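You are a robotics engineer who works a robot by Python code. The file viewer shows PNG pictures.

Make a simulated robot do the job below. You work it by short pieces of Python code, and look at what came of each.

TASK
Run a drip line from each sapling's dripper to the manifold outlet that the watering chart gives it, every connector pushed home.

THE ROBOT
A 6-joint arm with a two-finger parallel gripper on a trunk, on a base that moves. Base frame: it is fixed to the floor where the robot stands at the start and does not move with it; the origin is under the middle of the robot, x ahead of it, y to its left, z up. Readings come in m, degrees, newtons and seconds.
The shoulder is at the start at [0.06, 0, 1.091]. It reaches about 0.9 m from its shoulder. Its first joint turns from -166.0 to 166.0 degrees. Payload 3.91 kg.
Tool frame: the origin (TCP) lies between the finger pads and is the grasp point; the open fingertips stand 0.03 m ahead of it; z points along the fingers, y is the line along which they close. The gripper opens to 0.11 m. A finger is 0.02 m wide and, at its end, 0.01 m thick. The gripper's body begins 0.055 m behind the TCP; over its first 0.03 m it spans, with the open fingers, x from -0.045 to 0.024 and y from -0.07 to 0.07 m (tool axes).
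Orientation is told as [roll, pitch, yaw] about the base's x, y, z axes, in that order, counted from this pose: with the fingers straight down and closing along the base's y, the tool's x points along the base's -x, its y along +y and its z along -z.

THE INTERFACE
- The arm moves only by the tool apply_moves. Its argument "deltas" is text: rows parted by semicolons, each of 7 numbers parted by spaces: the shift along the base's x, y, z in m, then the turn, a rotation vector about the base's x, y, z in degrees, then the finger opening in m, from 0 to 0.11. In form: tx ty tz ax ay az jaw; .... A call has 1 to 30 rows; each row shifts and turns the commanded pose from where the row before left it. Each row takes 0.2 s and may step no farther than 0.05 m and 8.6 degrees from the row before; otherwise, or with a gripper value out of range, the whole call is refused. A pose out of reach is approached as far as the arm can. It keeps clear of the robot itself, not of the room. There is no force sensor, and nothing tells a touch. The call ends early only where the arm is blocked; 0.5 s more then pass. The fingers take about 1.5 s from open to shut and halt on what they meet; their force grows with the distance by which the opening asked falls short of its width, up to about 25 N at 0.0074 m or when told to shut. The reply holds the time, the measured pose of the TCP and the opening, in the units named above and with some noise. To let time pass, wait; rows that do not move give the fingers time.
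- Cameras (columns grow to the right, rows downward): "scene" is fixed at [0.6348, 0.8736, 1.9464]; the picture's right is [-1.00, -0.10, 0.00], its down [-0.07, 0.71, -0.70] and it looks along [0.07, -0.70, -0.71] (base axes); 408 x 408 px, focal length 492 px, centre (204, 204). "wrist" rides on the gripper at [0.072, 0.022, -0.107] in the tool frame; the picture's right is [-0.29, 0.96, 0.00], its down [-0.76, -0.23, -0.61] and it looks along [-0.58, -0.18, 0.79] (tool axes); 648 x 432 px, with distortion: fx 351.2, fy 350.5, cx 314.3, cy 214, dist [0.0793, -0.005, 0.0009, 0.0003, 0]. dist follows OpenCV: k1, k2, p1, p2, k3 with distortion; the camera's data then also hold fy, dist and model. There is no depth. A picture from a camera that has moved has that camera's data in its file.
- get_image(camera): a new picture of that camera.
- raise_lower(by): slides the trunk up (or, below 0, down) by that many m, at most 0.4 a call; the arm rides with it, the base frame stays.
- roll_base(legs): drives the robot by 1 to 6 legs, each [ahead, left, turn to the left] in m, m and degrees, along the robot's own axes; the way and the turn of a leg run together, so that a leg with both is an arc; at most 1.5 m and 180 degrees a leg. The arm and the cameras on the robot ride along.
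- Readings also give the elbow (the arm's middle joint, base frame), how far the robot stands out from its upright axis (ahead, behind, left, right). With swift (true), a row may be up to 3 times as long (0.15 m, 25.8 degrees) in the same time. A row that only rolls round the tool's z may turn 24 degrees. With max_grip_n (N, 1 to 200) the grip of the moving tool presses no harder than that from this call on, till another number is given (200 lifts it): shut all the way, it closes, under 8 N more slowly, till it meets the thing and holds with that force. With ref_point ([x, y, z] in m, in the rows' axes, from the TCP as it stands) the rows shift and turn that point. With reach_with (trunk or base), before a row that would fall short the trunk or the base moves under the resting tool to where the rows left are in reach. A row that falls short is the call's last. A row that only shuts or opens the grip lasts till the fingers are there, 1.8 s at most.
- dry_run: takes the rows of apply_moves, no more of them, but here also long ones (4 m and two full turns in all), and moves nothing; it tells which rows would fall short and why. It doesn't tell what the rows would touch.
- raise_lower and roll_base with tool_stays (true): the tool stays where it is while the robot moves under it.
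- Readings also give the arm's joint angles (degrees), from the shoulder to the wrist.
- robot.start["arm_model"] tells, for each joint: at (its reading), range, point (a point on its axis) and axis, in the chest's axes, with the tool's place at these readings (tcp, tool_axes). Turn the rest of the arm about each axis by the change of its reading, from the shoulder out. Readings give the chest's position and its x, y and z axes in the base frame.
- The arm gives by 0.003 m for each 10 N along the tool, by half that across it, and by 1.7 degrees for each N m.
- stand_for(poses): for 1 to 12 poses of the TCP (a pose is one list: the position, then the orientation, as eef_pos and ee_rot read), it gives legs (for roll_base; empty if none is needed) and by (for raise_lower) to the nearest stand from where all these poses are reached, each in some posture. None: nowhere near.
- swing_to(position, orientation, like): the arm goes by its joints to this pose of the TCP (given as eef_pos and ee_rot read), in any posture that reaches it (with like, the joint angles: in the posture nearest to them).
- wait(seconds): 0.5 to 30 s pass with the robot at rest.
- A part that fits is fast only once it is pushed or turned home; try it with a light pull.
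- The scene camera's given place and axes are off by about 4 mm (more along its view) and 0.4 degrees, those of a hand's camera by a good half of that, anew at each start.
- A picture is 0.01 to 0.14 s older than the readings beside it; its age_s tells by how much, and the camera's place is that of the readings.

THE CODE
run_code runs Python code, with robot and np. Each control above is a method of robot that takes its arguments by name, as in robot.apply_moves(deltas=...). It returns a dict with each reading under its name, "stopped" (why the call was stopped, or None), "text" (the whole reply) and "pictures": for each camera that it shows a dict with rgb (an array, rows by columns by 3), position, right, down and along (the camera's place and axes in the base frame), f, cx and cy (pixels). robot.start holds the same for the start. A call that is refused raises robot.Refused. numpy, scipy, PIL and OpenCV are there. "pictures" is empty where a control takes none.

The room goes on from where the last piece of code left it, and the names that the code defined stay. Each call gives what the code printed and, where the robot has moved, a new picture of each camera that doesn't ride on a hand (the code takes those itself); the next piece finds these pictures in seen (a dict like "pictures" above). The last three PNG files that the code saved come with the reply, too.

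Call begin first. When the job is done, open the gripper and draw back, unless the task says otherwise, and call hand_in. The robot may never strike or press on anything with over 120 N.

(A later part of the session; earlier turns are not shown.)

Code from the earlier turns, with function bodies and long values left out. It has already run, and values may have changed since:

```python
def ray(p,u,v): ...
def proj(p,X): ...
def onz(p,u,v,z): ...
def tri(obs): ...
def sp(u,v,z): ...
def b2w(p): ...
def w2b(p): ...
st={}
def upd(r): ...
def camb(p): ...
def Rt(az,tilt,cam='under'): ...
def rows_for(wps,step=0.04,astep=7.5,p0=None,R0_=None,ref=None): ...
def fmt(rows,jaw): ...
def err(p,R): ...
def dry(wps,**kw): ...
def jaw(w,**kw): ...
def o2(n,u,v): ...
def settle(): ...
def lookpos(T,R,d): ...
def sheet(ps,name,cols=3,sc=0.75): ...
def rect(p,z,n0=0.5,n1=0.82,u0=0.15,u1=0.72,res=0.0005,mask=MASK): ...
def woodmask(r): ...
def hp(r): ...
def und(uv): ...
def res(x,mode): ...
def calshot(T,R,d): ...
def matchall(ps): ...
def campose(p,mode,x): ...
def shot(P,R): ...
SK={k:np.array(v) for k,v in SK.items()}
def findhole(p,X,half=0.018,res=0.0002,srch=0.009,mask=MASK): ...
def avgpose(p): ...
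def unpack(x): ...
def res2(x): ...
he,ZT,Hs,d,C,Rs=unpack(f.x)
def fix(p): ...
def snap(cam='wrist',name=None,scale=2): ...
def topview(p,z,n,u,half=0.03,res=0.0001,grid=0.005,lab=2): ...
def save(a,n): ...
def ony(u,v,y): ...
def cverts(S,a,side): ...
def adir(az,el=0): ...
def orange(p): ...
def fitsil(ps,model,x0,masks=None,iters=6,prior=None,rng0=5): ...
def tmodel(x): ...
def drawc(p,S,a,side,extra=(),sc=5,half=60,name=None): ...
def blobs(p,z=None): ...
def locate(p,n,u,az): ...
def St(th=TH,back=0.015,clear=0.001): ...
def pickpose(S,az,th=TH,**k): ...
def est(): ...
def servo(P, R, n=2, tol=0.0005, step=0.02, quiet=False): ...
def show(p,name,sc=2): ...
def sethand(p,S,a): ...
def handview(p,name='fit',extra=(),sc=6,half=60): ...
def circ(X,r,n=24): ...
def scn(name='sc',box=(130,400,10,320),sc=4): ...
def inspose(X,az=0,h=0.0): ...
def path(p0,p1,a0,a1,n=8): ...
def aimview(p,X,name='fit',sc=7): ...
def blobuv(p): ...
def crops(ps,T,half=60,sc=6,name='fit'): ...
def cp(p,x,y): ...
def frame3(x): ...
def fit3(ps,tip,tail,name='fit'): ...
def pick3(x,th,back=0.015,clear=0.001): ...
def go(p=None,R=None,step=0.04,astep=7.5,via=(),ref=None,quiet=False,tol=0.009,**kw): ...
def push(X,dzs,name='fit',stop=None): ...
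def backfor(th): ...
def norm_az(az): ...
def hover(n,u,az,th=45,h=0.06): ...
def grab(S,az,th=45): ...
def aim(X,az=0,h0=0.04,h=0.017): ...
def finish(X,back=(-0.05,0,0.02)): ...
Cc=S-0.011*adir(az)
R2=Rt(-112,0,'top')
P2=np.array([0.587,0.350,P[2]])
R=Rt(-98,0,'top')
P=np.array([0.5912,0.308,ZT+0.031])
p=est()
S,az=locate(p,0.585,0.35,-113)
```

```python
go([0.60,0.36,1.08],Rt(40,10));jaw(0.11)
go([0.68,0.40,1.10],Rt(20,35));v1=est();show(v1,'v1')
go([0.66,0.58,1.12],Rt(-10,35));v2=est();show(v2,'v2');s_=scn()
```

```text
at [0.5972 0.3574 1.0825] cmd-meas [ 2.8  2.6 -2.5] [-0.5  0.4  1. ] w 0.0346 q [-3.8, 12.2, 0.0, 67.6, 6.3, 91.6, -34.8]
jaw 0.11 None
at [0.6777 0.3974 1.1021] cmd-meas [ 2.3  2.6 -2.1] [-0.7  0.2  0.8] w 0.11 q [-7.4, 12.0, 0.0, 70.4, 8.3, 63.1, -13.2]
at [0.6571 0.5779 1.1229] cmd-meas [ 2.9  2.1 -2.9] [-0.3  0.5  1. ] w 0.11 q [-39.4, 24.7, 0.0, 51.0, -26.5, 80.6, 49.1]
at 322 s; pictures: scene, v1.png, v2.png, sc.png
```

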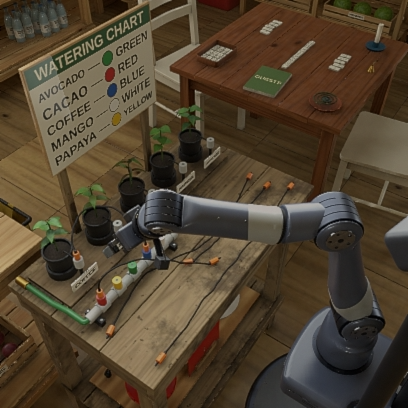

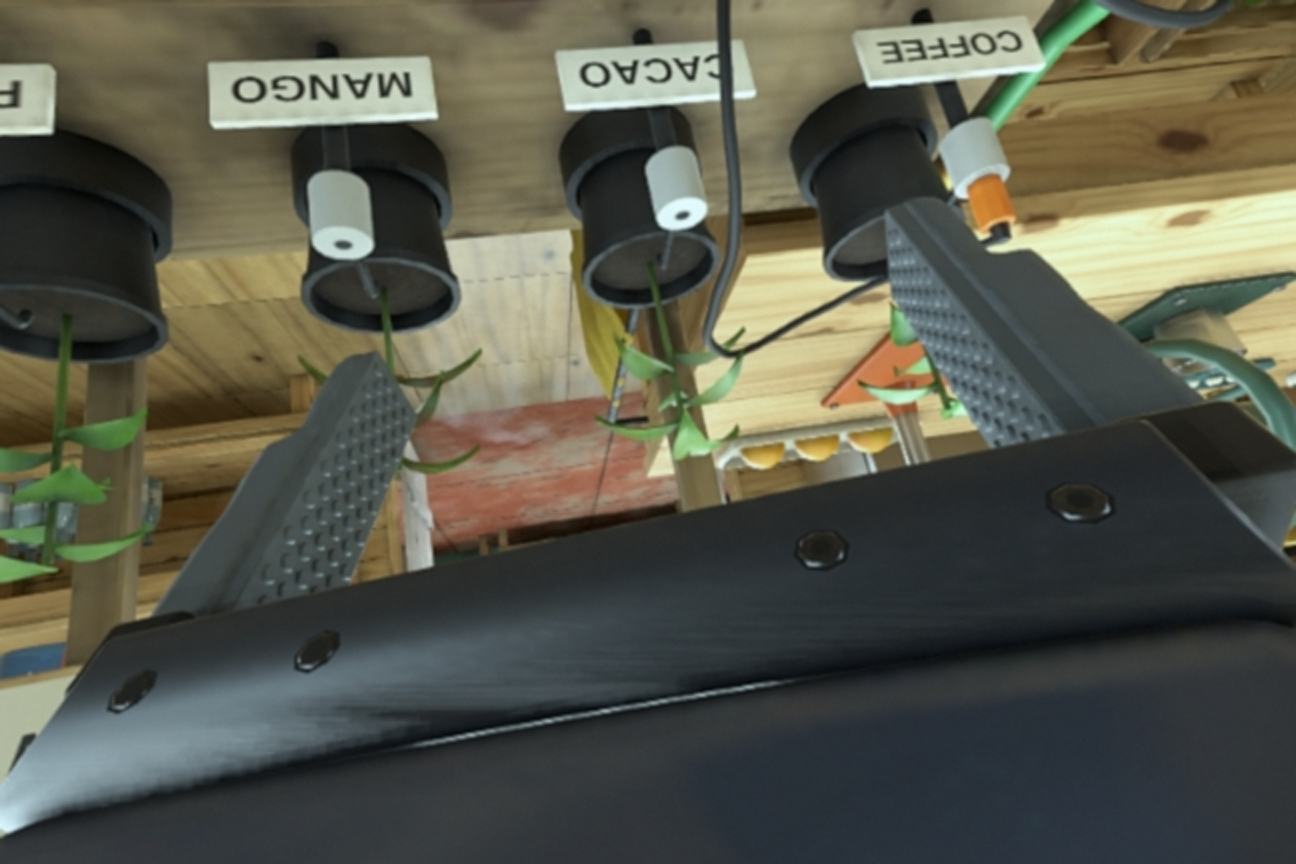

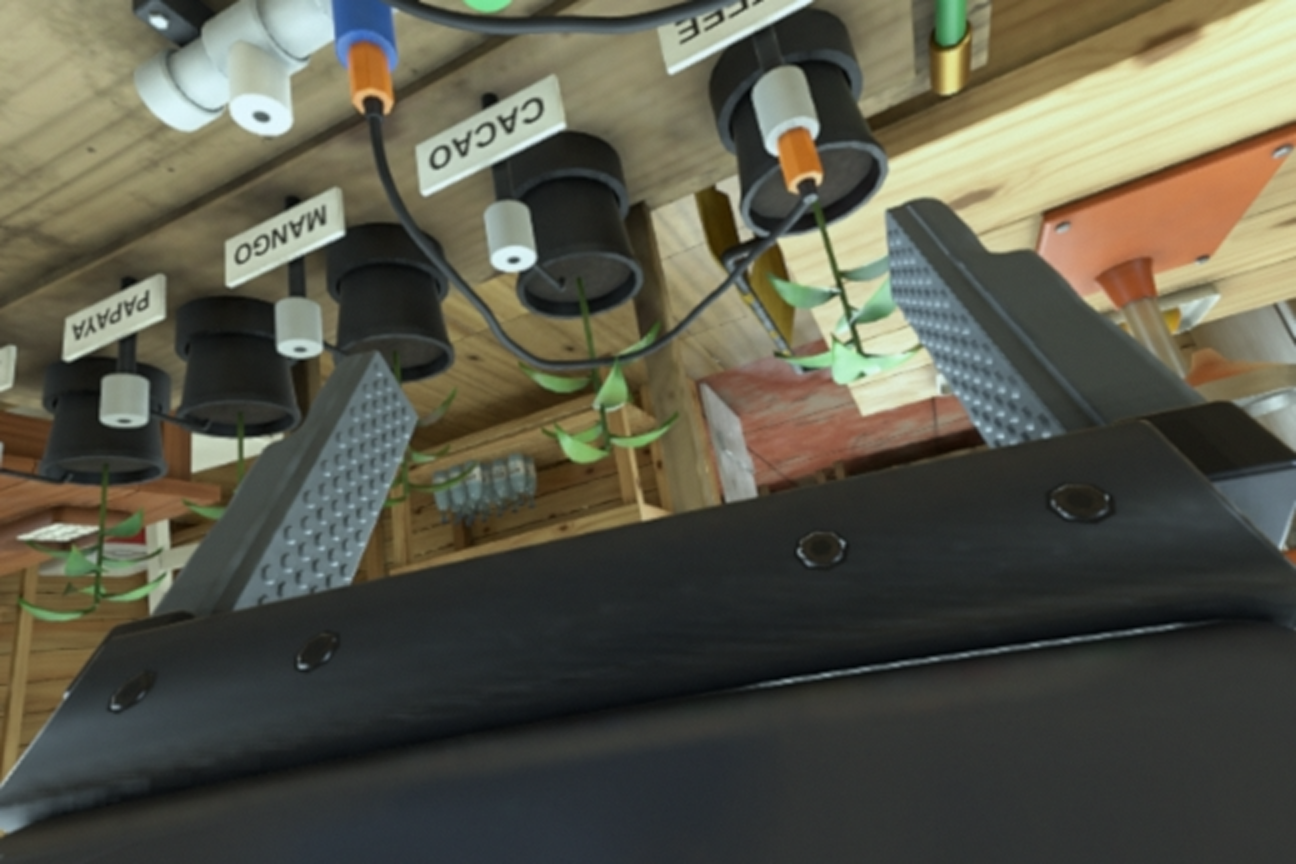

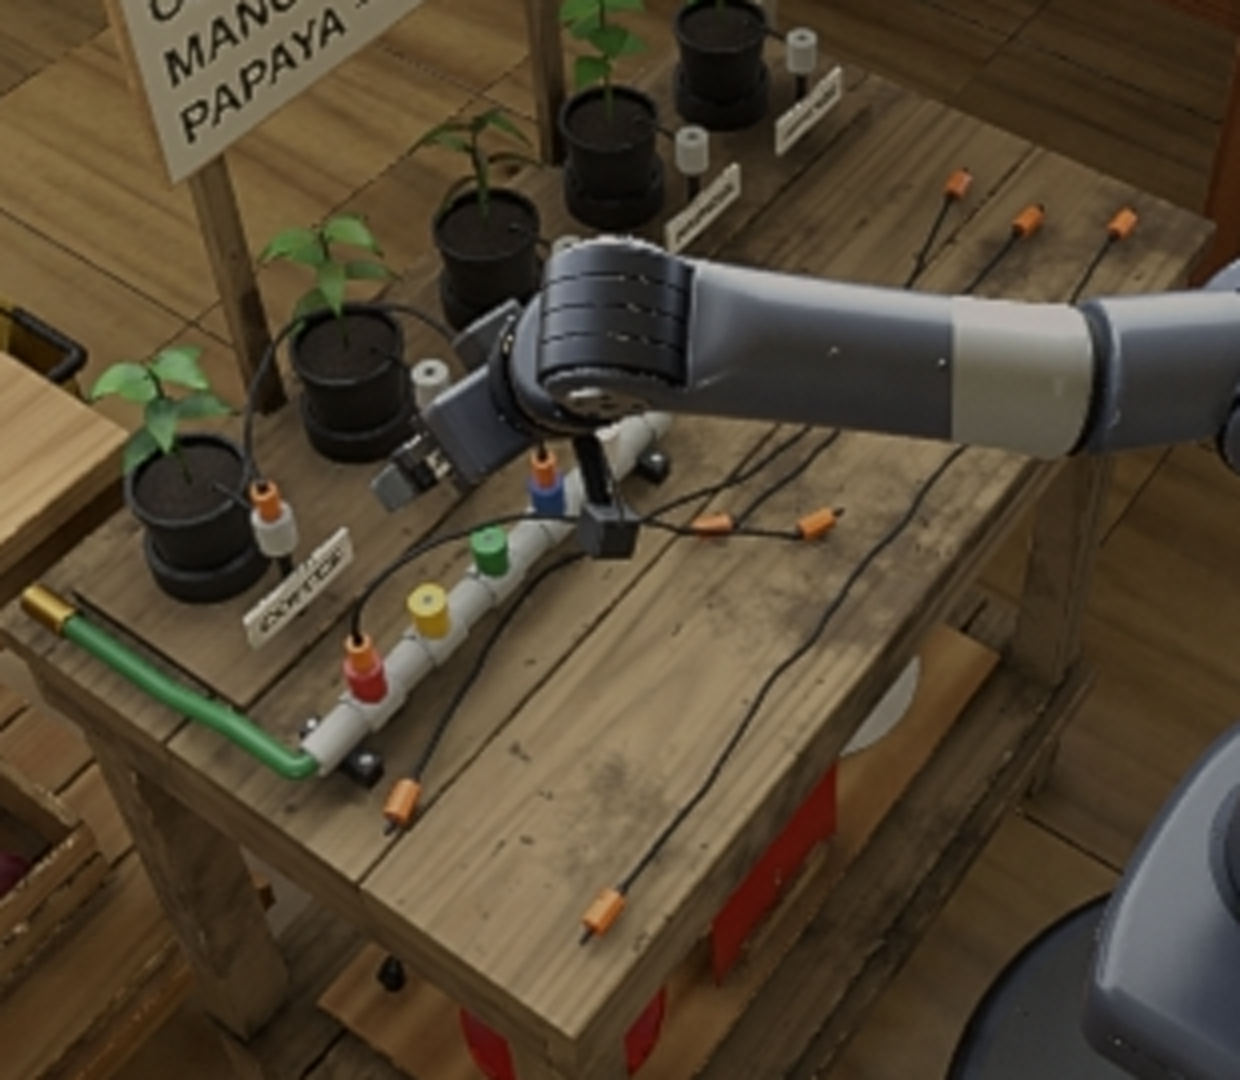

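```python
from scipy.interpolate import splprep,splev
def curve(pts,n=200):
    t,_=splprep(np.array(pts,float).T,s=0,k=min(3,len(pts)-1));return np.array(splev(np.linspace(0,1,n),t)).T
def tricurve(pa,ca,pb,cb):
    cb=curve(cb)
    for a in ca:
        best=min((( lambda r:(r[1][0],r[0]))(tri([(pa,a[0]/2-.25,a[1]/2-.25),(pb,b[0]/2-.25,b[1]/2-.25)])) for b in cb),key=lambda r:r[0])
        print(a,best[1],best[0])
tricurve(v2,[(378,150),(405,220),(450,275),(500,335),(540,364),(600,363),(660,343),(720,290),(770,243)],v1,[(722,0),(727,100),(735,200),(727,270),(709,330),(725,353),(780,330),(840,300),(885,280),(990,238)])
for nm,a,b in [('cacao stem top',(686,440),(606,440)),('leaf',(688,452),(583,458))]: print(nm,tri([(v1,a[0]/2,a[1]/2),(v2,b[0]/2,b[1]/2)]))
```

```text
(378, 150) [0.7342 0.4614 0.9535] 0.0002
(405, 220) [0.7467 0.4611 0.9793] 0.0
(450, 275) [0.7682 0.4648 0.9966] 0.0001
(500, 335) [0.7455 0.4992 1.0468] 0.0
(540, 364) [0.8036 0.4828 1.0339] 0.0
(600, 363) [0.8731 0.4829 1.0104] 0.0001
(660, 343) [0.9057 0.5092 0.9956] 0.0
(720, 290) [0.9042 0.5513 0.9775] 0.0
(770, 243) [0.88   0.5872 0.9748] 0.0
cacao stem top (array([0.9108, 0.4623, 1.042 ]), [0.0, 0.0])
leaf (array([0.8877, 0.4565, 1.0557]), [0.0005, 0.0005])
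at 322 s; pictures: none, as the robot has not moved
```

```python
jaw(0.033)
W=path(st['cp'],[0.57,0.36,1.03],(-10,35),(68.5,-30),n=5);go(*W[-1],via=W[:-1])
cS,cA=hover(0.586,0.35,-111.5,th=40);scn();
```

```text
jaw 0.0328 None
at [0.5668 0.3582 1.0318] cmd-meas [ 3.2  1.8 -1.8] [-0.3  0.8  1.1] w 0.0328 q [-19.0, 21.6, 0.0, 68.6, -23.3, 108.3, -52.3]
servo 0 ep [0.5933 0.3663 0.9303] err mm [-1.1 -0.6  0.3] [ 0.4 -0.3  0. ] w 0.0328 [-21.9, 33.8, 0.0, 72.8, -28.8, 102.0, -45.7]
conn [0.5806 0.3378 0.8477] az -111.4 62 0.52
servo 1 ep [0.5917 0.3639 0.8897] err mm [-0.6  0.8  0.9] [-0.2 -0.2  0.1] w 0.0328 [-21.5, 35.9, 0.0, 76.6, -28.0, 96.3, -43.1]
conn [0.5804 0.3375 0.8477] az -111.6 75 0.5
at 332 s; pictures: scene, fit.png, h.png, sc.png
```

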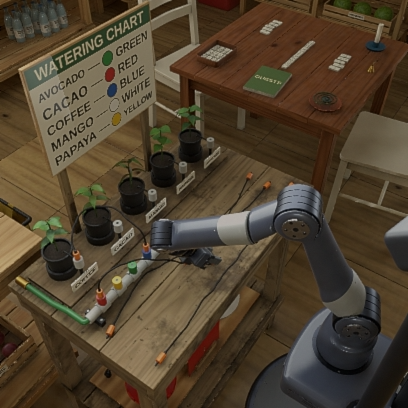

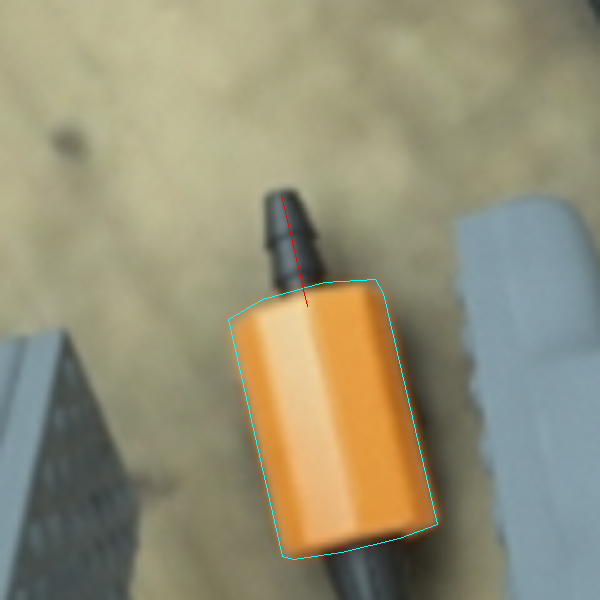

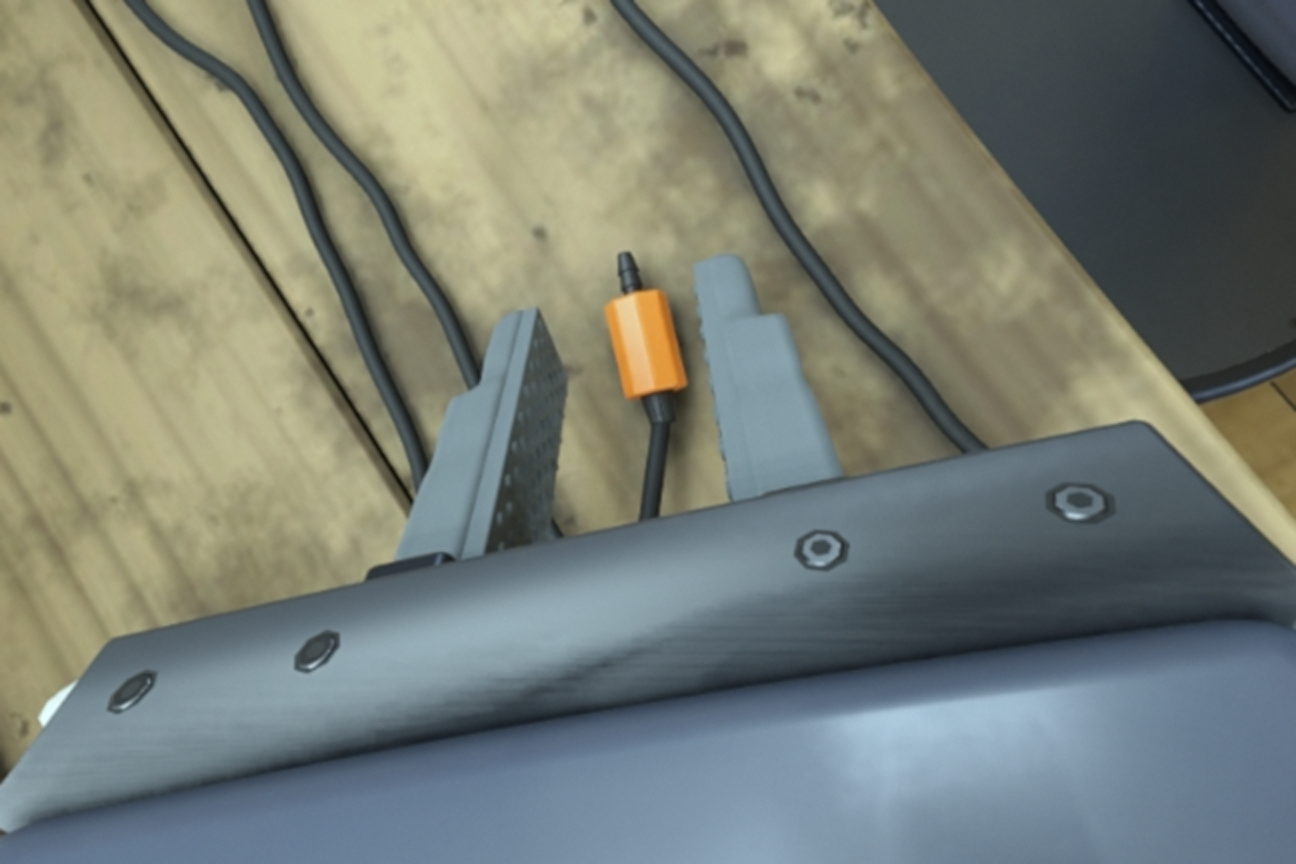

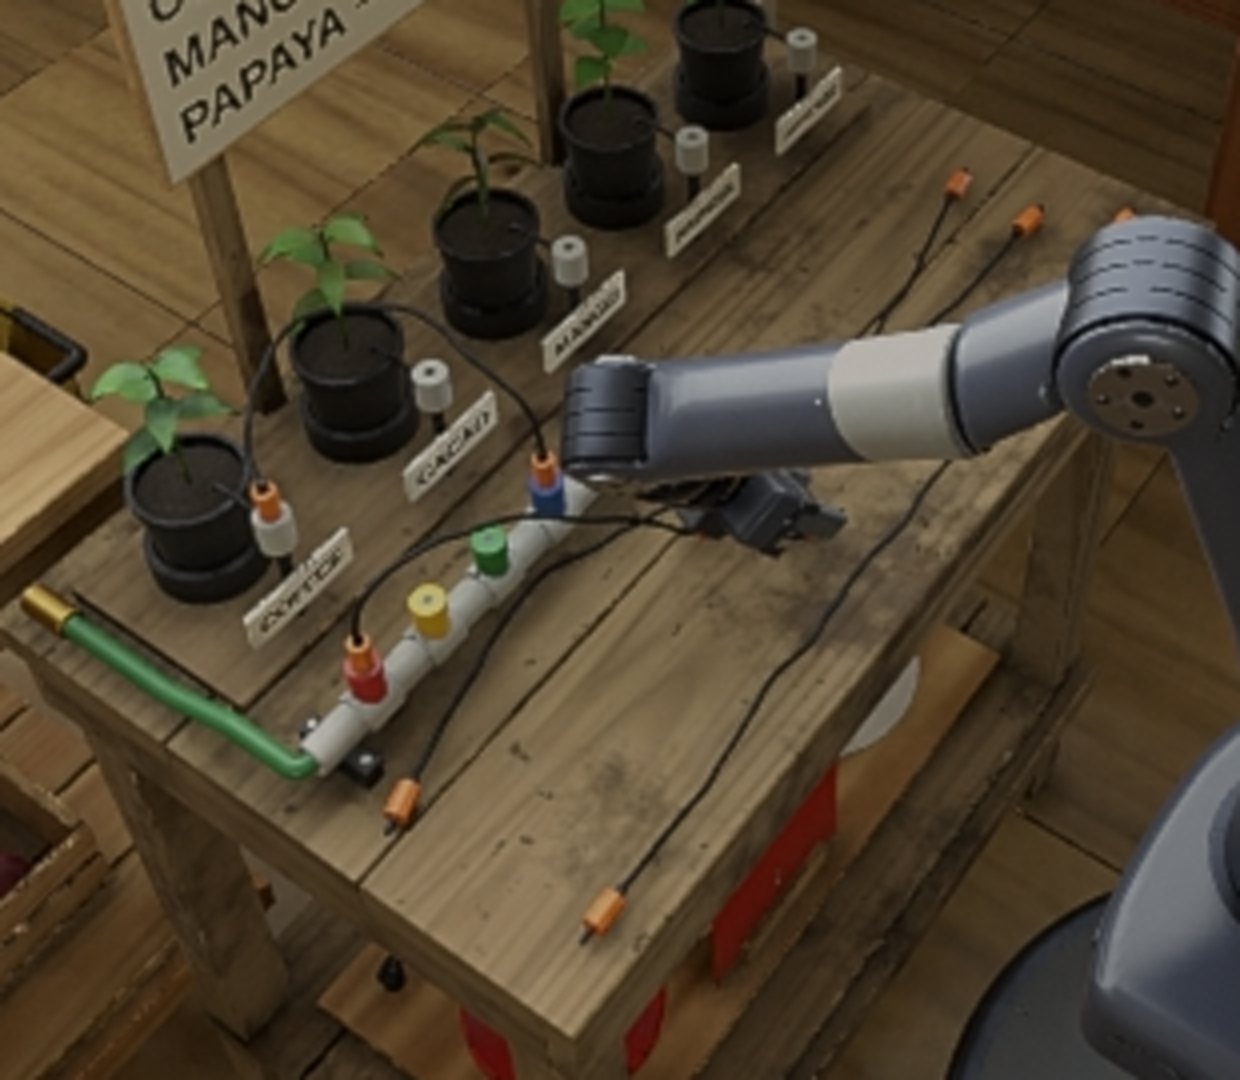

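```python
if grab(cS,cA,40):
    go([0.60,0.375,0.96],step=0.015)
    W=path(st['cp'],[0.66,0.36,1.03],(norm_az(cA),-40),(50,50),n=6)
    print(dry(W))
    go(*W[-1],via=W[:-1],step=0.02,astep=5);scn()
    p=est();handview(p,'f2',sc=5,half=50)
```

```text
servo 1 ep [0.5907 0.3644 0.8707] err mm [ 0.3 -0.  -0.1] [-0.1 -0.3 -0.1] w 0.0328 [-21.6, 37.4, 0.0, 78.1, -27.9, 93.9, -41.7]
conn [0.5804 0.3375 0.8477] az -111.6 87 0.5
hand [ 0.0074 -0.0004  0.0362] th 40.0
want [0.0074 0.     0.0362]
jaw 0.0145 None
at [0.5973 0.372  0.9613] cmd-meas [ 2.7  3.  -1.3] [-0.1  0.5  0.9] w 0.0145 q [-22.2, 32.9, 0.0, 68.4, -28.9, 106.6, -48.0]
every row is in reach
at [0.6571 0.3567 1.0313] cmd-meas [ 2.9  3.3 -1.3] [-1.  -0.6  0.5] w 0.0145 q [11.0, 13.2, 0.0, 87.6, 50.7, 61.3, -78.6]
at 344 s; pictures: scene, fit.png, sc.png, f2.png
```

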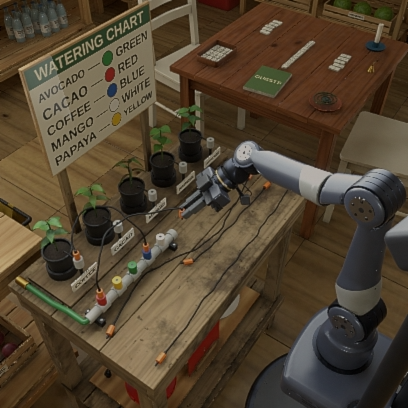

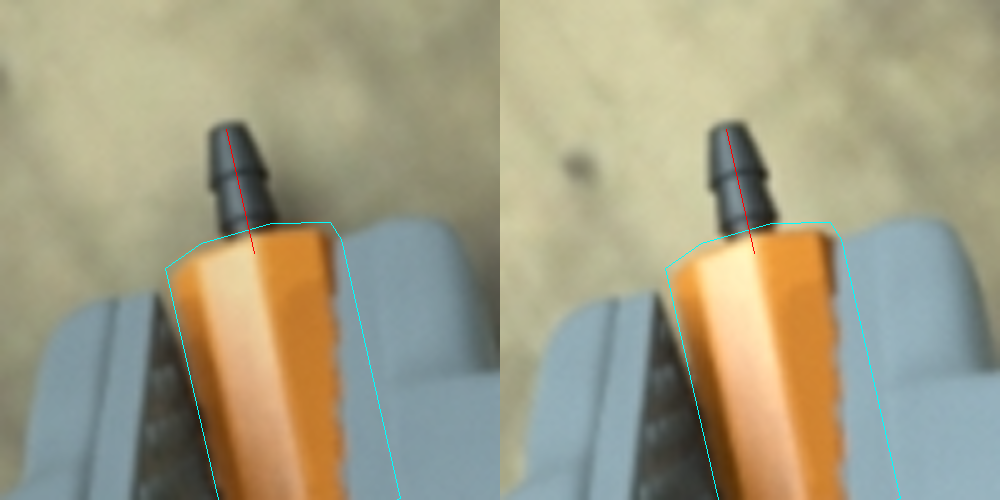

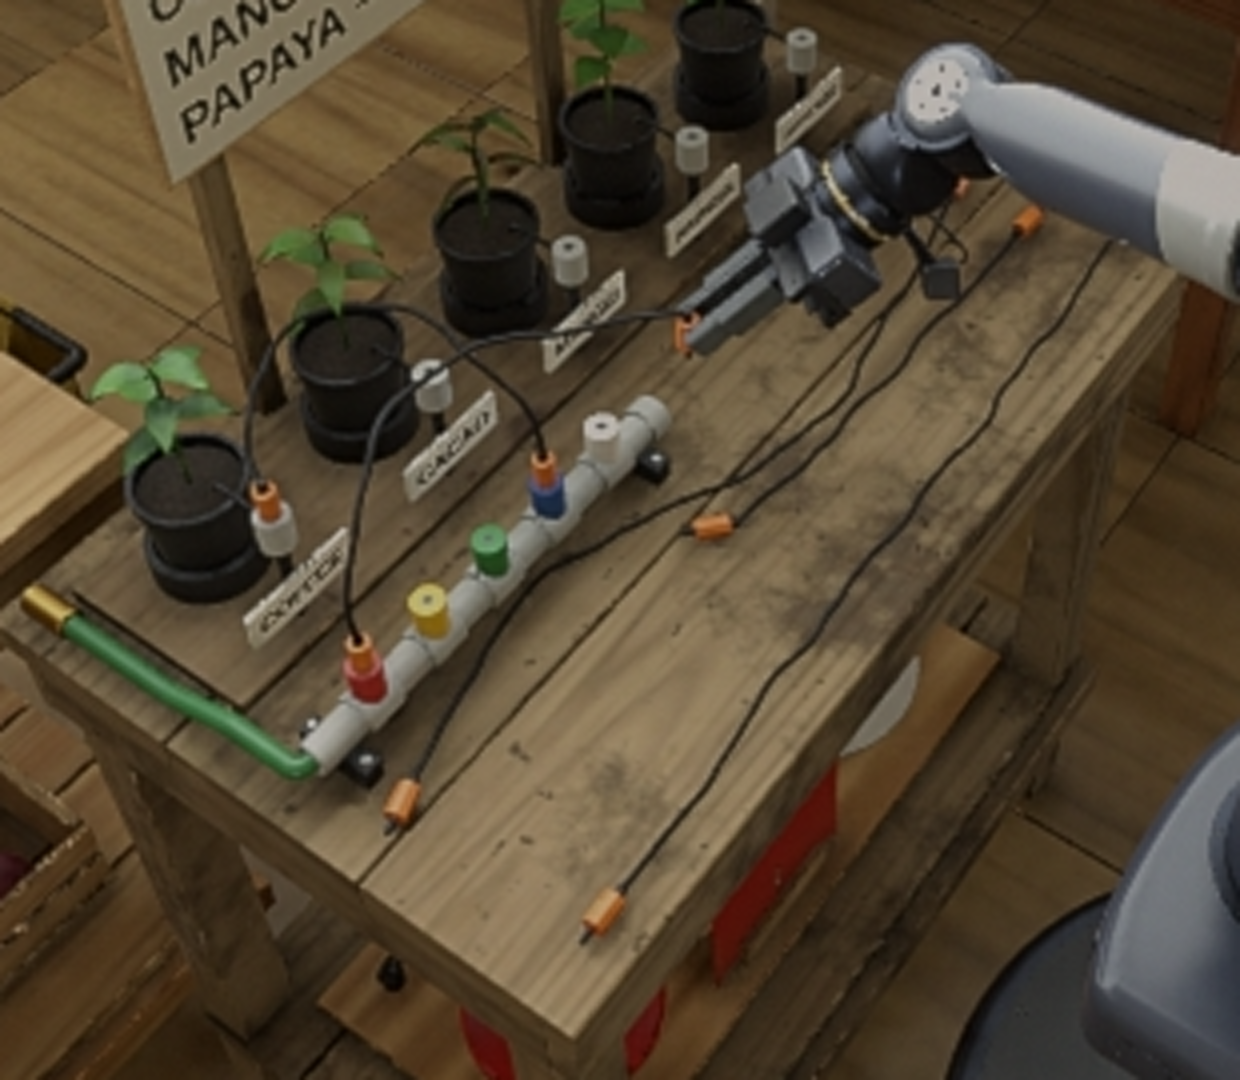

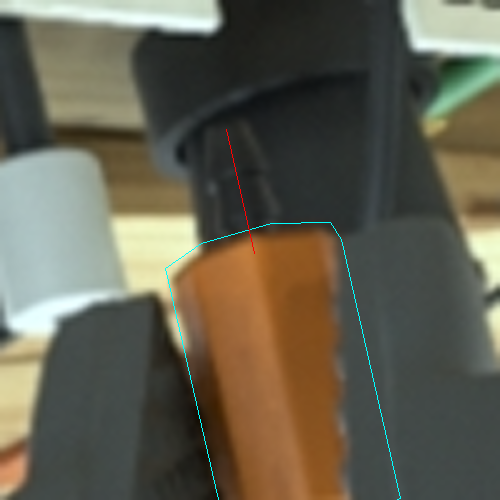

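```python
X=SK['cacao']
P,R=inspose(X,50,0.05)
go(P+[-0.03,-0.04,0],R,step=0.015,astep=4);scn('sc0')
p=aim(X,50,h0=0.025)
```

```text
at [0.7802 0.4024 1.0367] cmd-meas [2.8 3.3 0.2] [-1.  -0.6  0.3] w 0.0145 q [3.0, 30.9, 0.0, 62.8, 45.7, 60.1, -66.5]
at [0.8107 0.4424 1.0137] cmd-meas [ 2.3  3.3 -1.8] [-1.  -0.6  0.3] w 0.0145 q [-1.5, 36.3, 0.0, 58.7, 44.6, 56.1, -63.8]
servo 2 ep [0.8124 0.4452 1.0035] err mm [0.6 0.5 0.3] [ 0.2 -0.  -0.3] w 0.0145 [-2.0, 37.1, 0.0, 58.9, 44.3, 55.1, -65.3]
shoulder [-0.7 -0.5 16.6] [-0.0006 -0.0036 -1.    ]
at 352 s; pictures: scene, fit.png, h.png, sc.png
```

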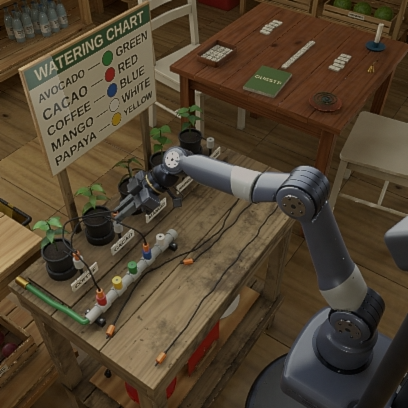

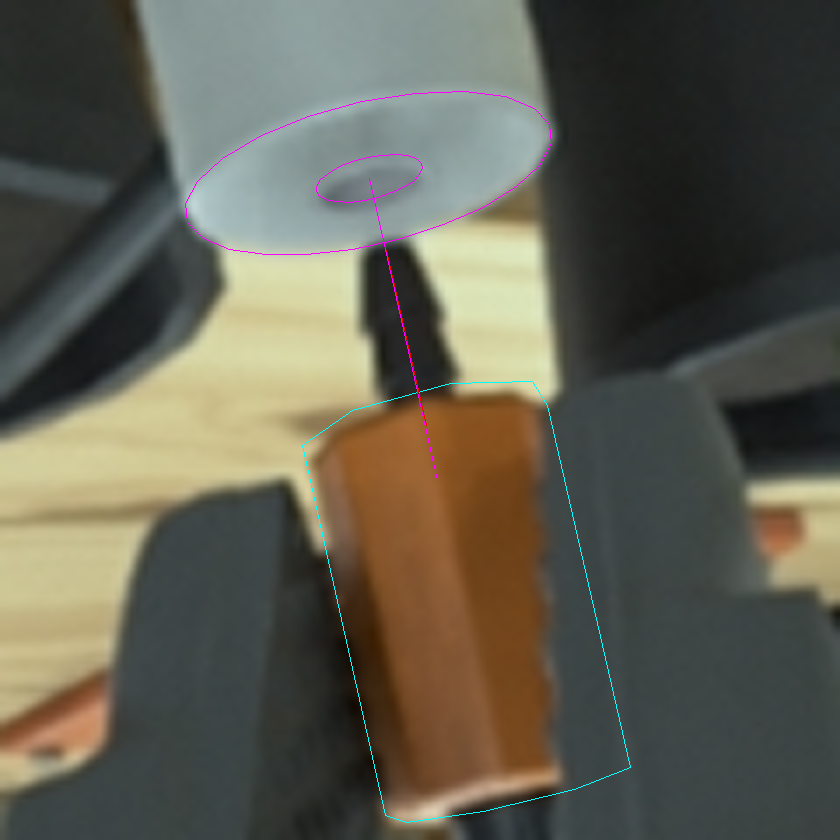

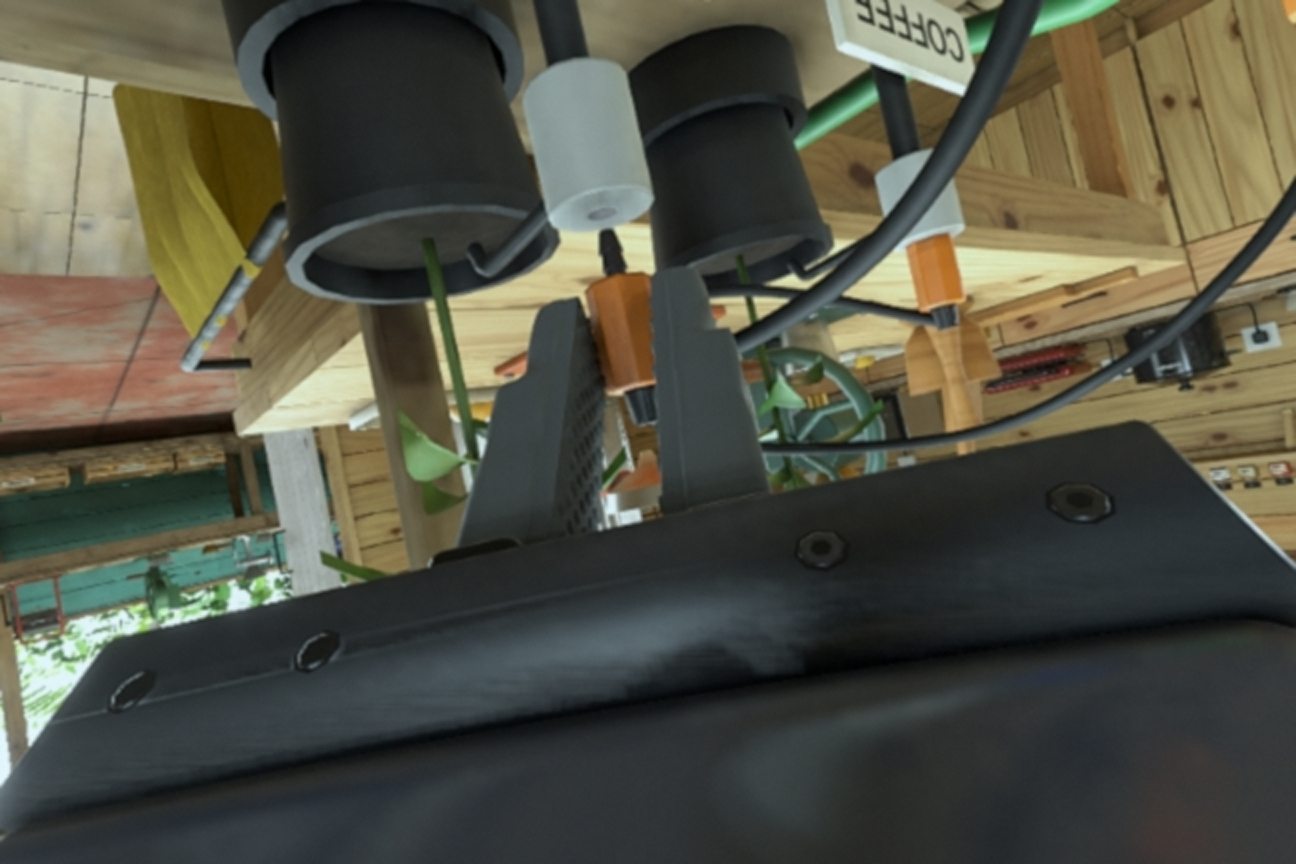

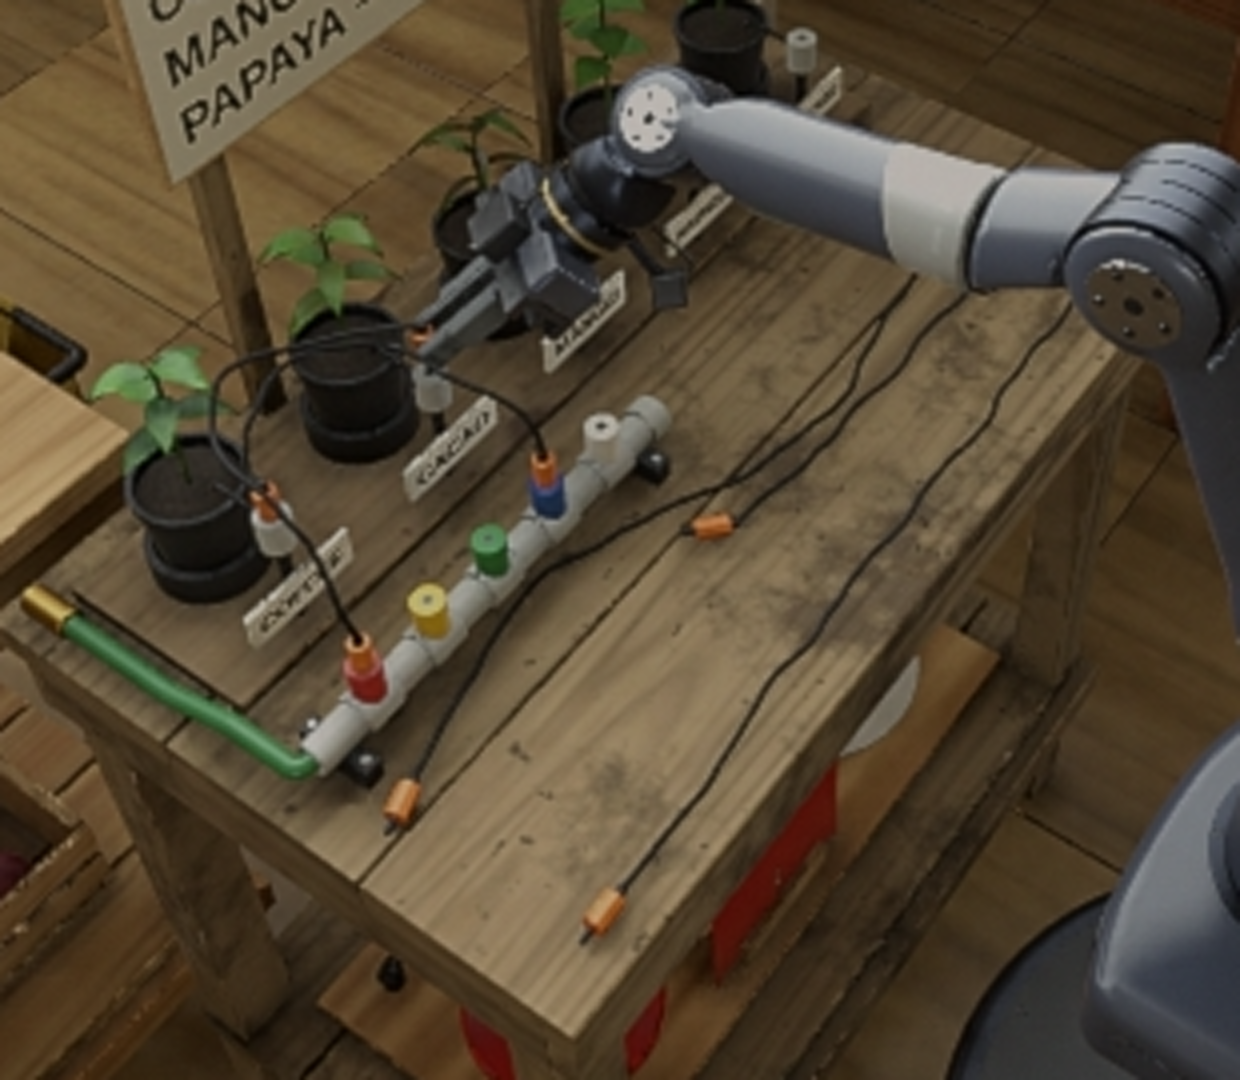

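```python
p=push(X,[0.005,0.003,0.003]);show(p,'h')
```

```text
cmd h 11.6 shoulder [-0.8  0.2 11.1] axis [-0.001 -0.004 -1.   ] w 0.0145
cmd h 8.6 shoulder [-0.1  0.4  9.4] axis [ 0.001 -0.002 -1.   ] w 0.0145
cmd h 5.7 shoulder [-0.3  0.1  7.7] axis [ 0.005 -0.001 -1.   ] w 0.0145
at 355 s; pictures: scene, fit.png, h.png
```

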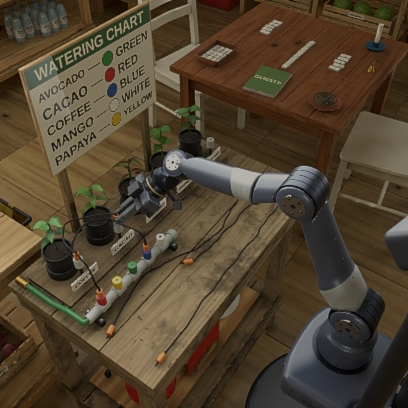

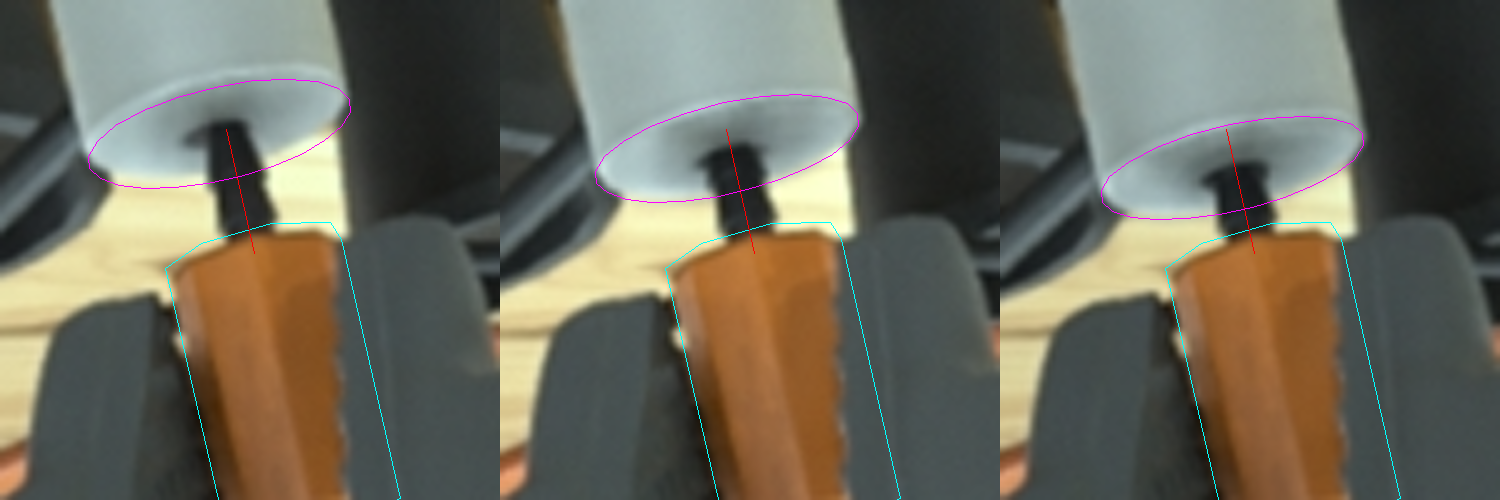

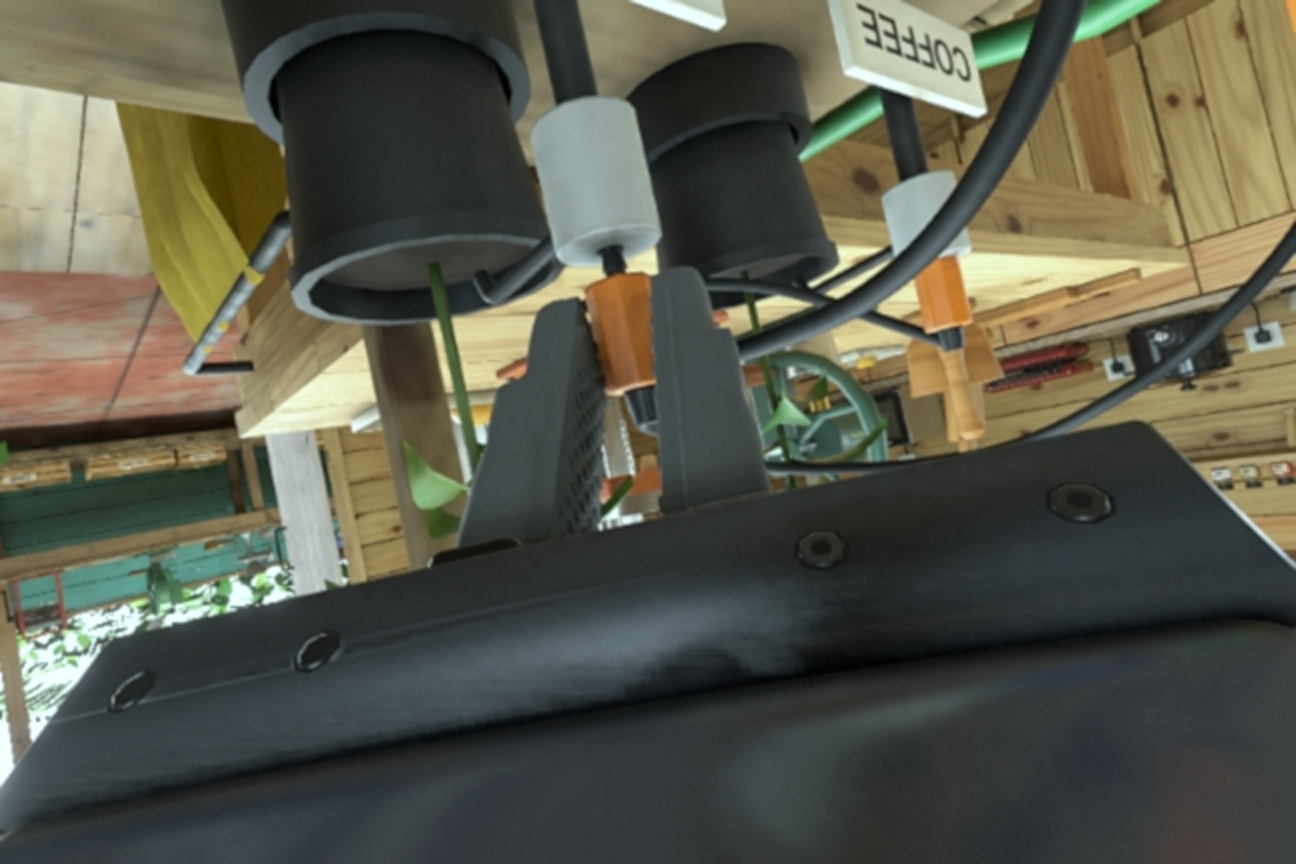

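```python
p=push(X,[0.004,0.003,0.002,0.0015,0.0015,0.0015,0.0015],stop=-3)
```

```text
cmd h 2.0 shoulder [-0.1  0.4  5.2] axis [ 0.008  0.011 -1.   ] w 0.0145
cmd h -0.9 shoulder [-1.  -0.7  4.1] axis [ 0.013  0.012 -1.   ] w 0.0145
cmd h -2.9 shoulder [-0.1 -0.5  3.5] axis [ 0.014  0.013 -1.   ] w 0.0145
cmd h -4.5 shoulder [-0.6  0.4  0.3] axis [ 0.01   0.012 -1.   ] w 0.0145
cmd h -5.9 shoulder [-0.6  0.3  0.1] axis [ 0.012  0.012 -1.   ] w 0.0145
cmd h -7.3 shoulder [0.1 0.5 0.1] axis [ 0.016  0.015 -1.   ] w 0.0145
cmd h -8.8 shoulder [-0.6  0.1 -0.9] axis [ 0.017  0.016 -1.   ] w 0.0145
at 363 s; pictures: scene, fit.png
```

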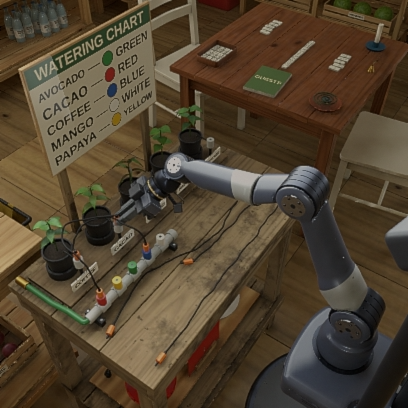

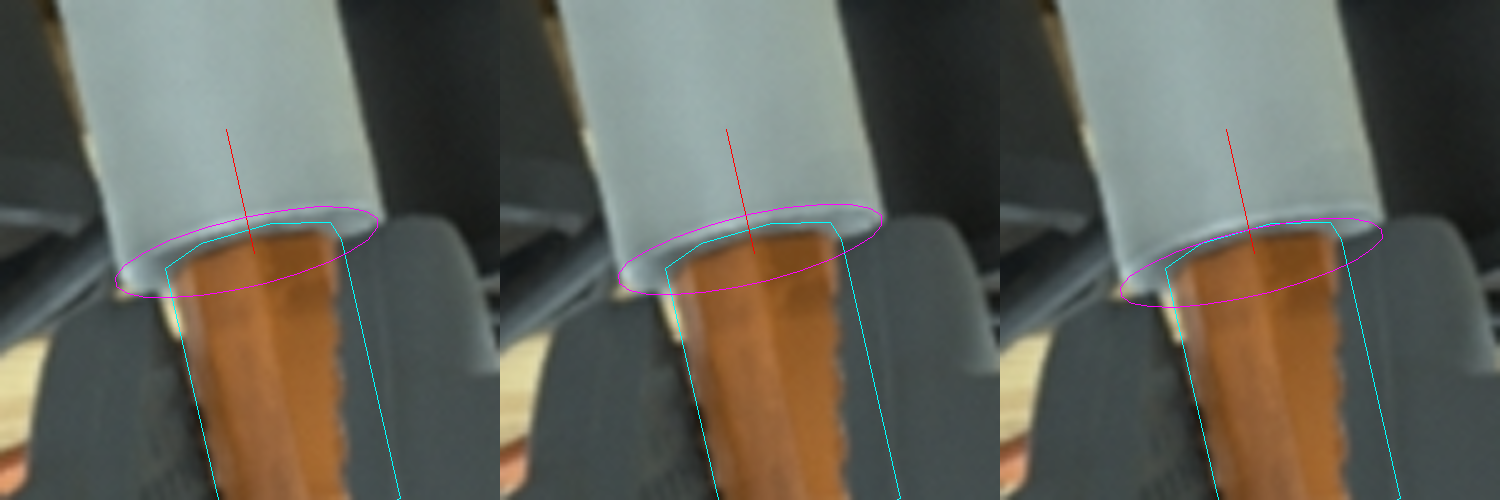

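```python
p=finish(X,back=(-0.032,-0.038,0.015))
go([0.68,0.33,1.04],step=0.025);scn()
W=path(st['cp'],[0.60,0.22,1.03],(50,50),(0,-5),n=4);go(*W[-1],via=W[:-1]);jaw(0.11)
p=est();show(p,'v1');print(blobs(p))
```

```text
cmd h 1.1 shoulder [-0.4  0.2 -0.9] axis [-0.     0.003 -1.   ] w 0.0145
cmd h -1.7 shoulder [ 0.2  0.  -0.3] axis [ 0.004  0.008 -1.   ] w 0.0145
jaw 0.0352 None
at [0.6769 0.3261 1.0412] cmd-meas [ 3.1  3.9 -1.2] [-1.  -0.4  0.6] w 0.0352 q [14.7, 16.6, 0.0, 81.6, 50.1, 65.7, -80.0]
at [0.5974 0.2162 1.033 ] cmd-meas [ 2.6  3.8 -3. ] [-0.3  0.5  1.3] w 0.0352 q [12.1, 20.7, 0.0, 65.2, -0.6, 98.5, -11.0]
jaw 0.1099 None
[(array([0.6431, 0.3936, 0.8497]), np.int32(835)), (array([ 0.5515, -0.0427,  0.8497]), np.int32(236)), (array([ 0.6149, -0.0103,  0.8497]), np.int32(473))]
at 375 s; pictures: scene, h.png, sc.png, v1.png
```

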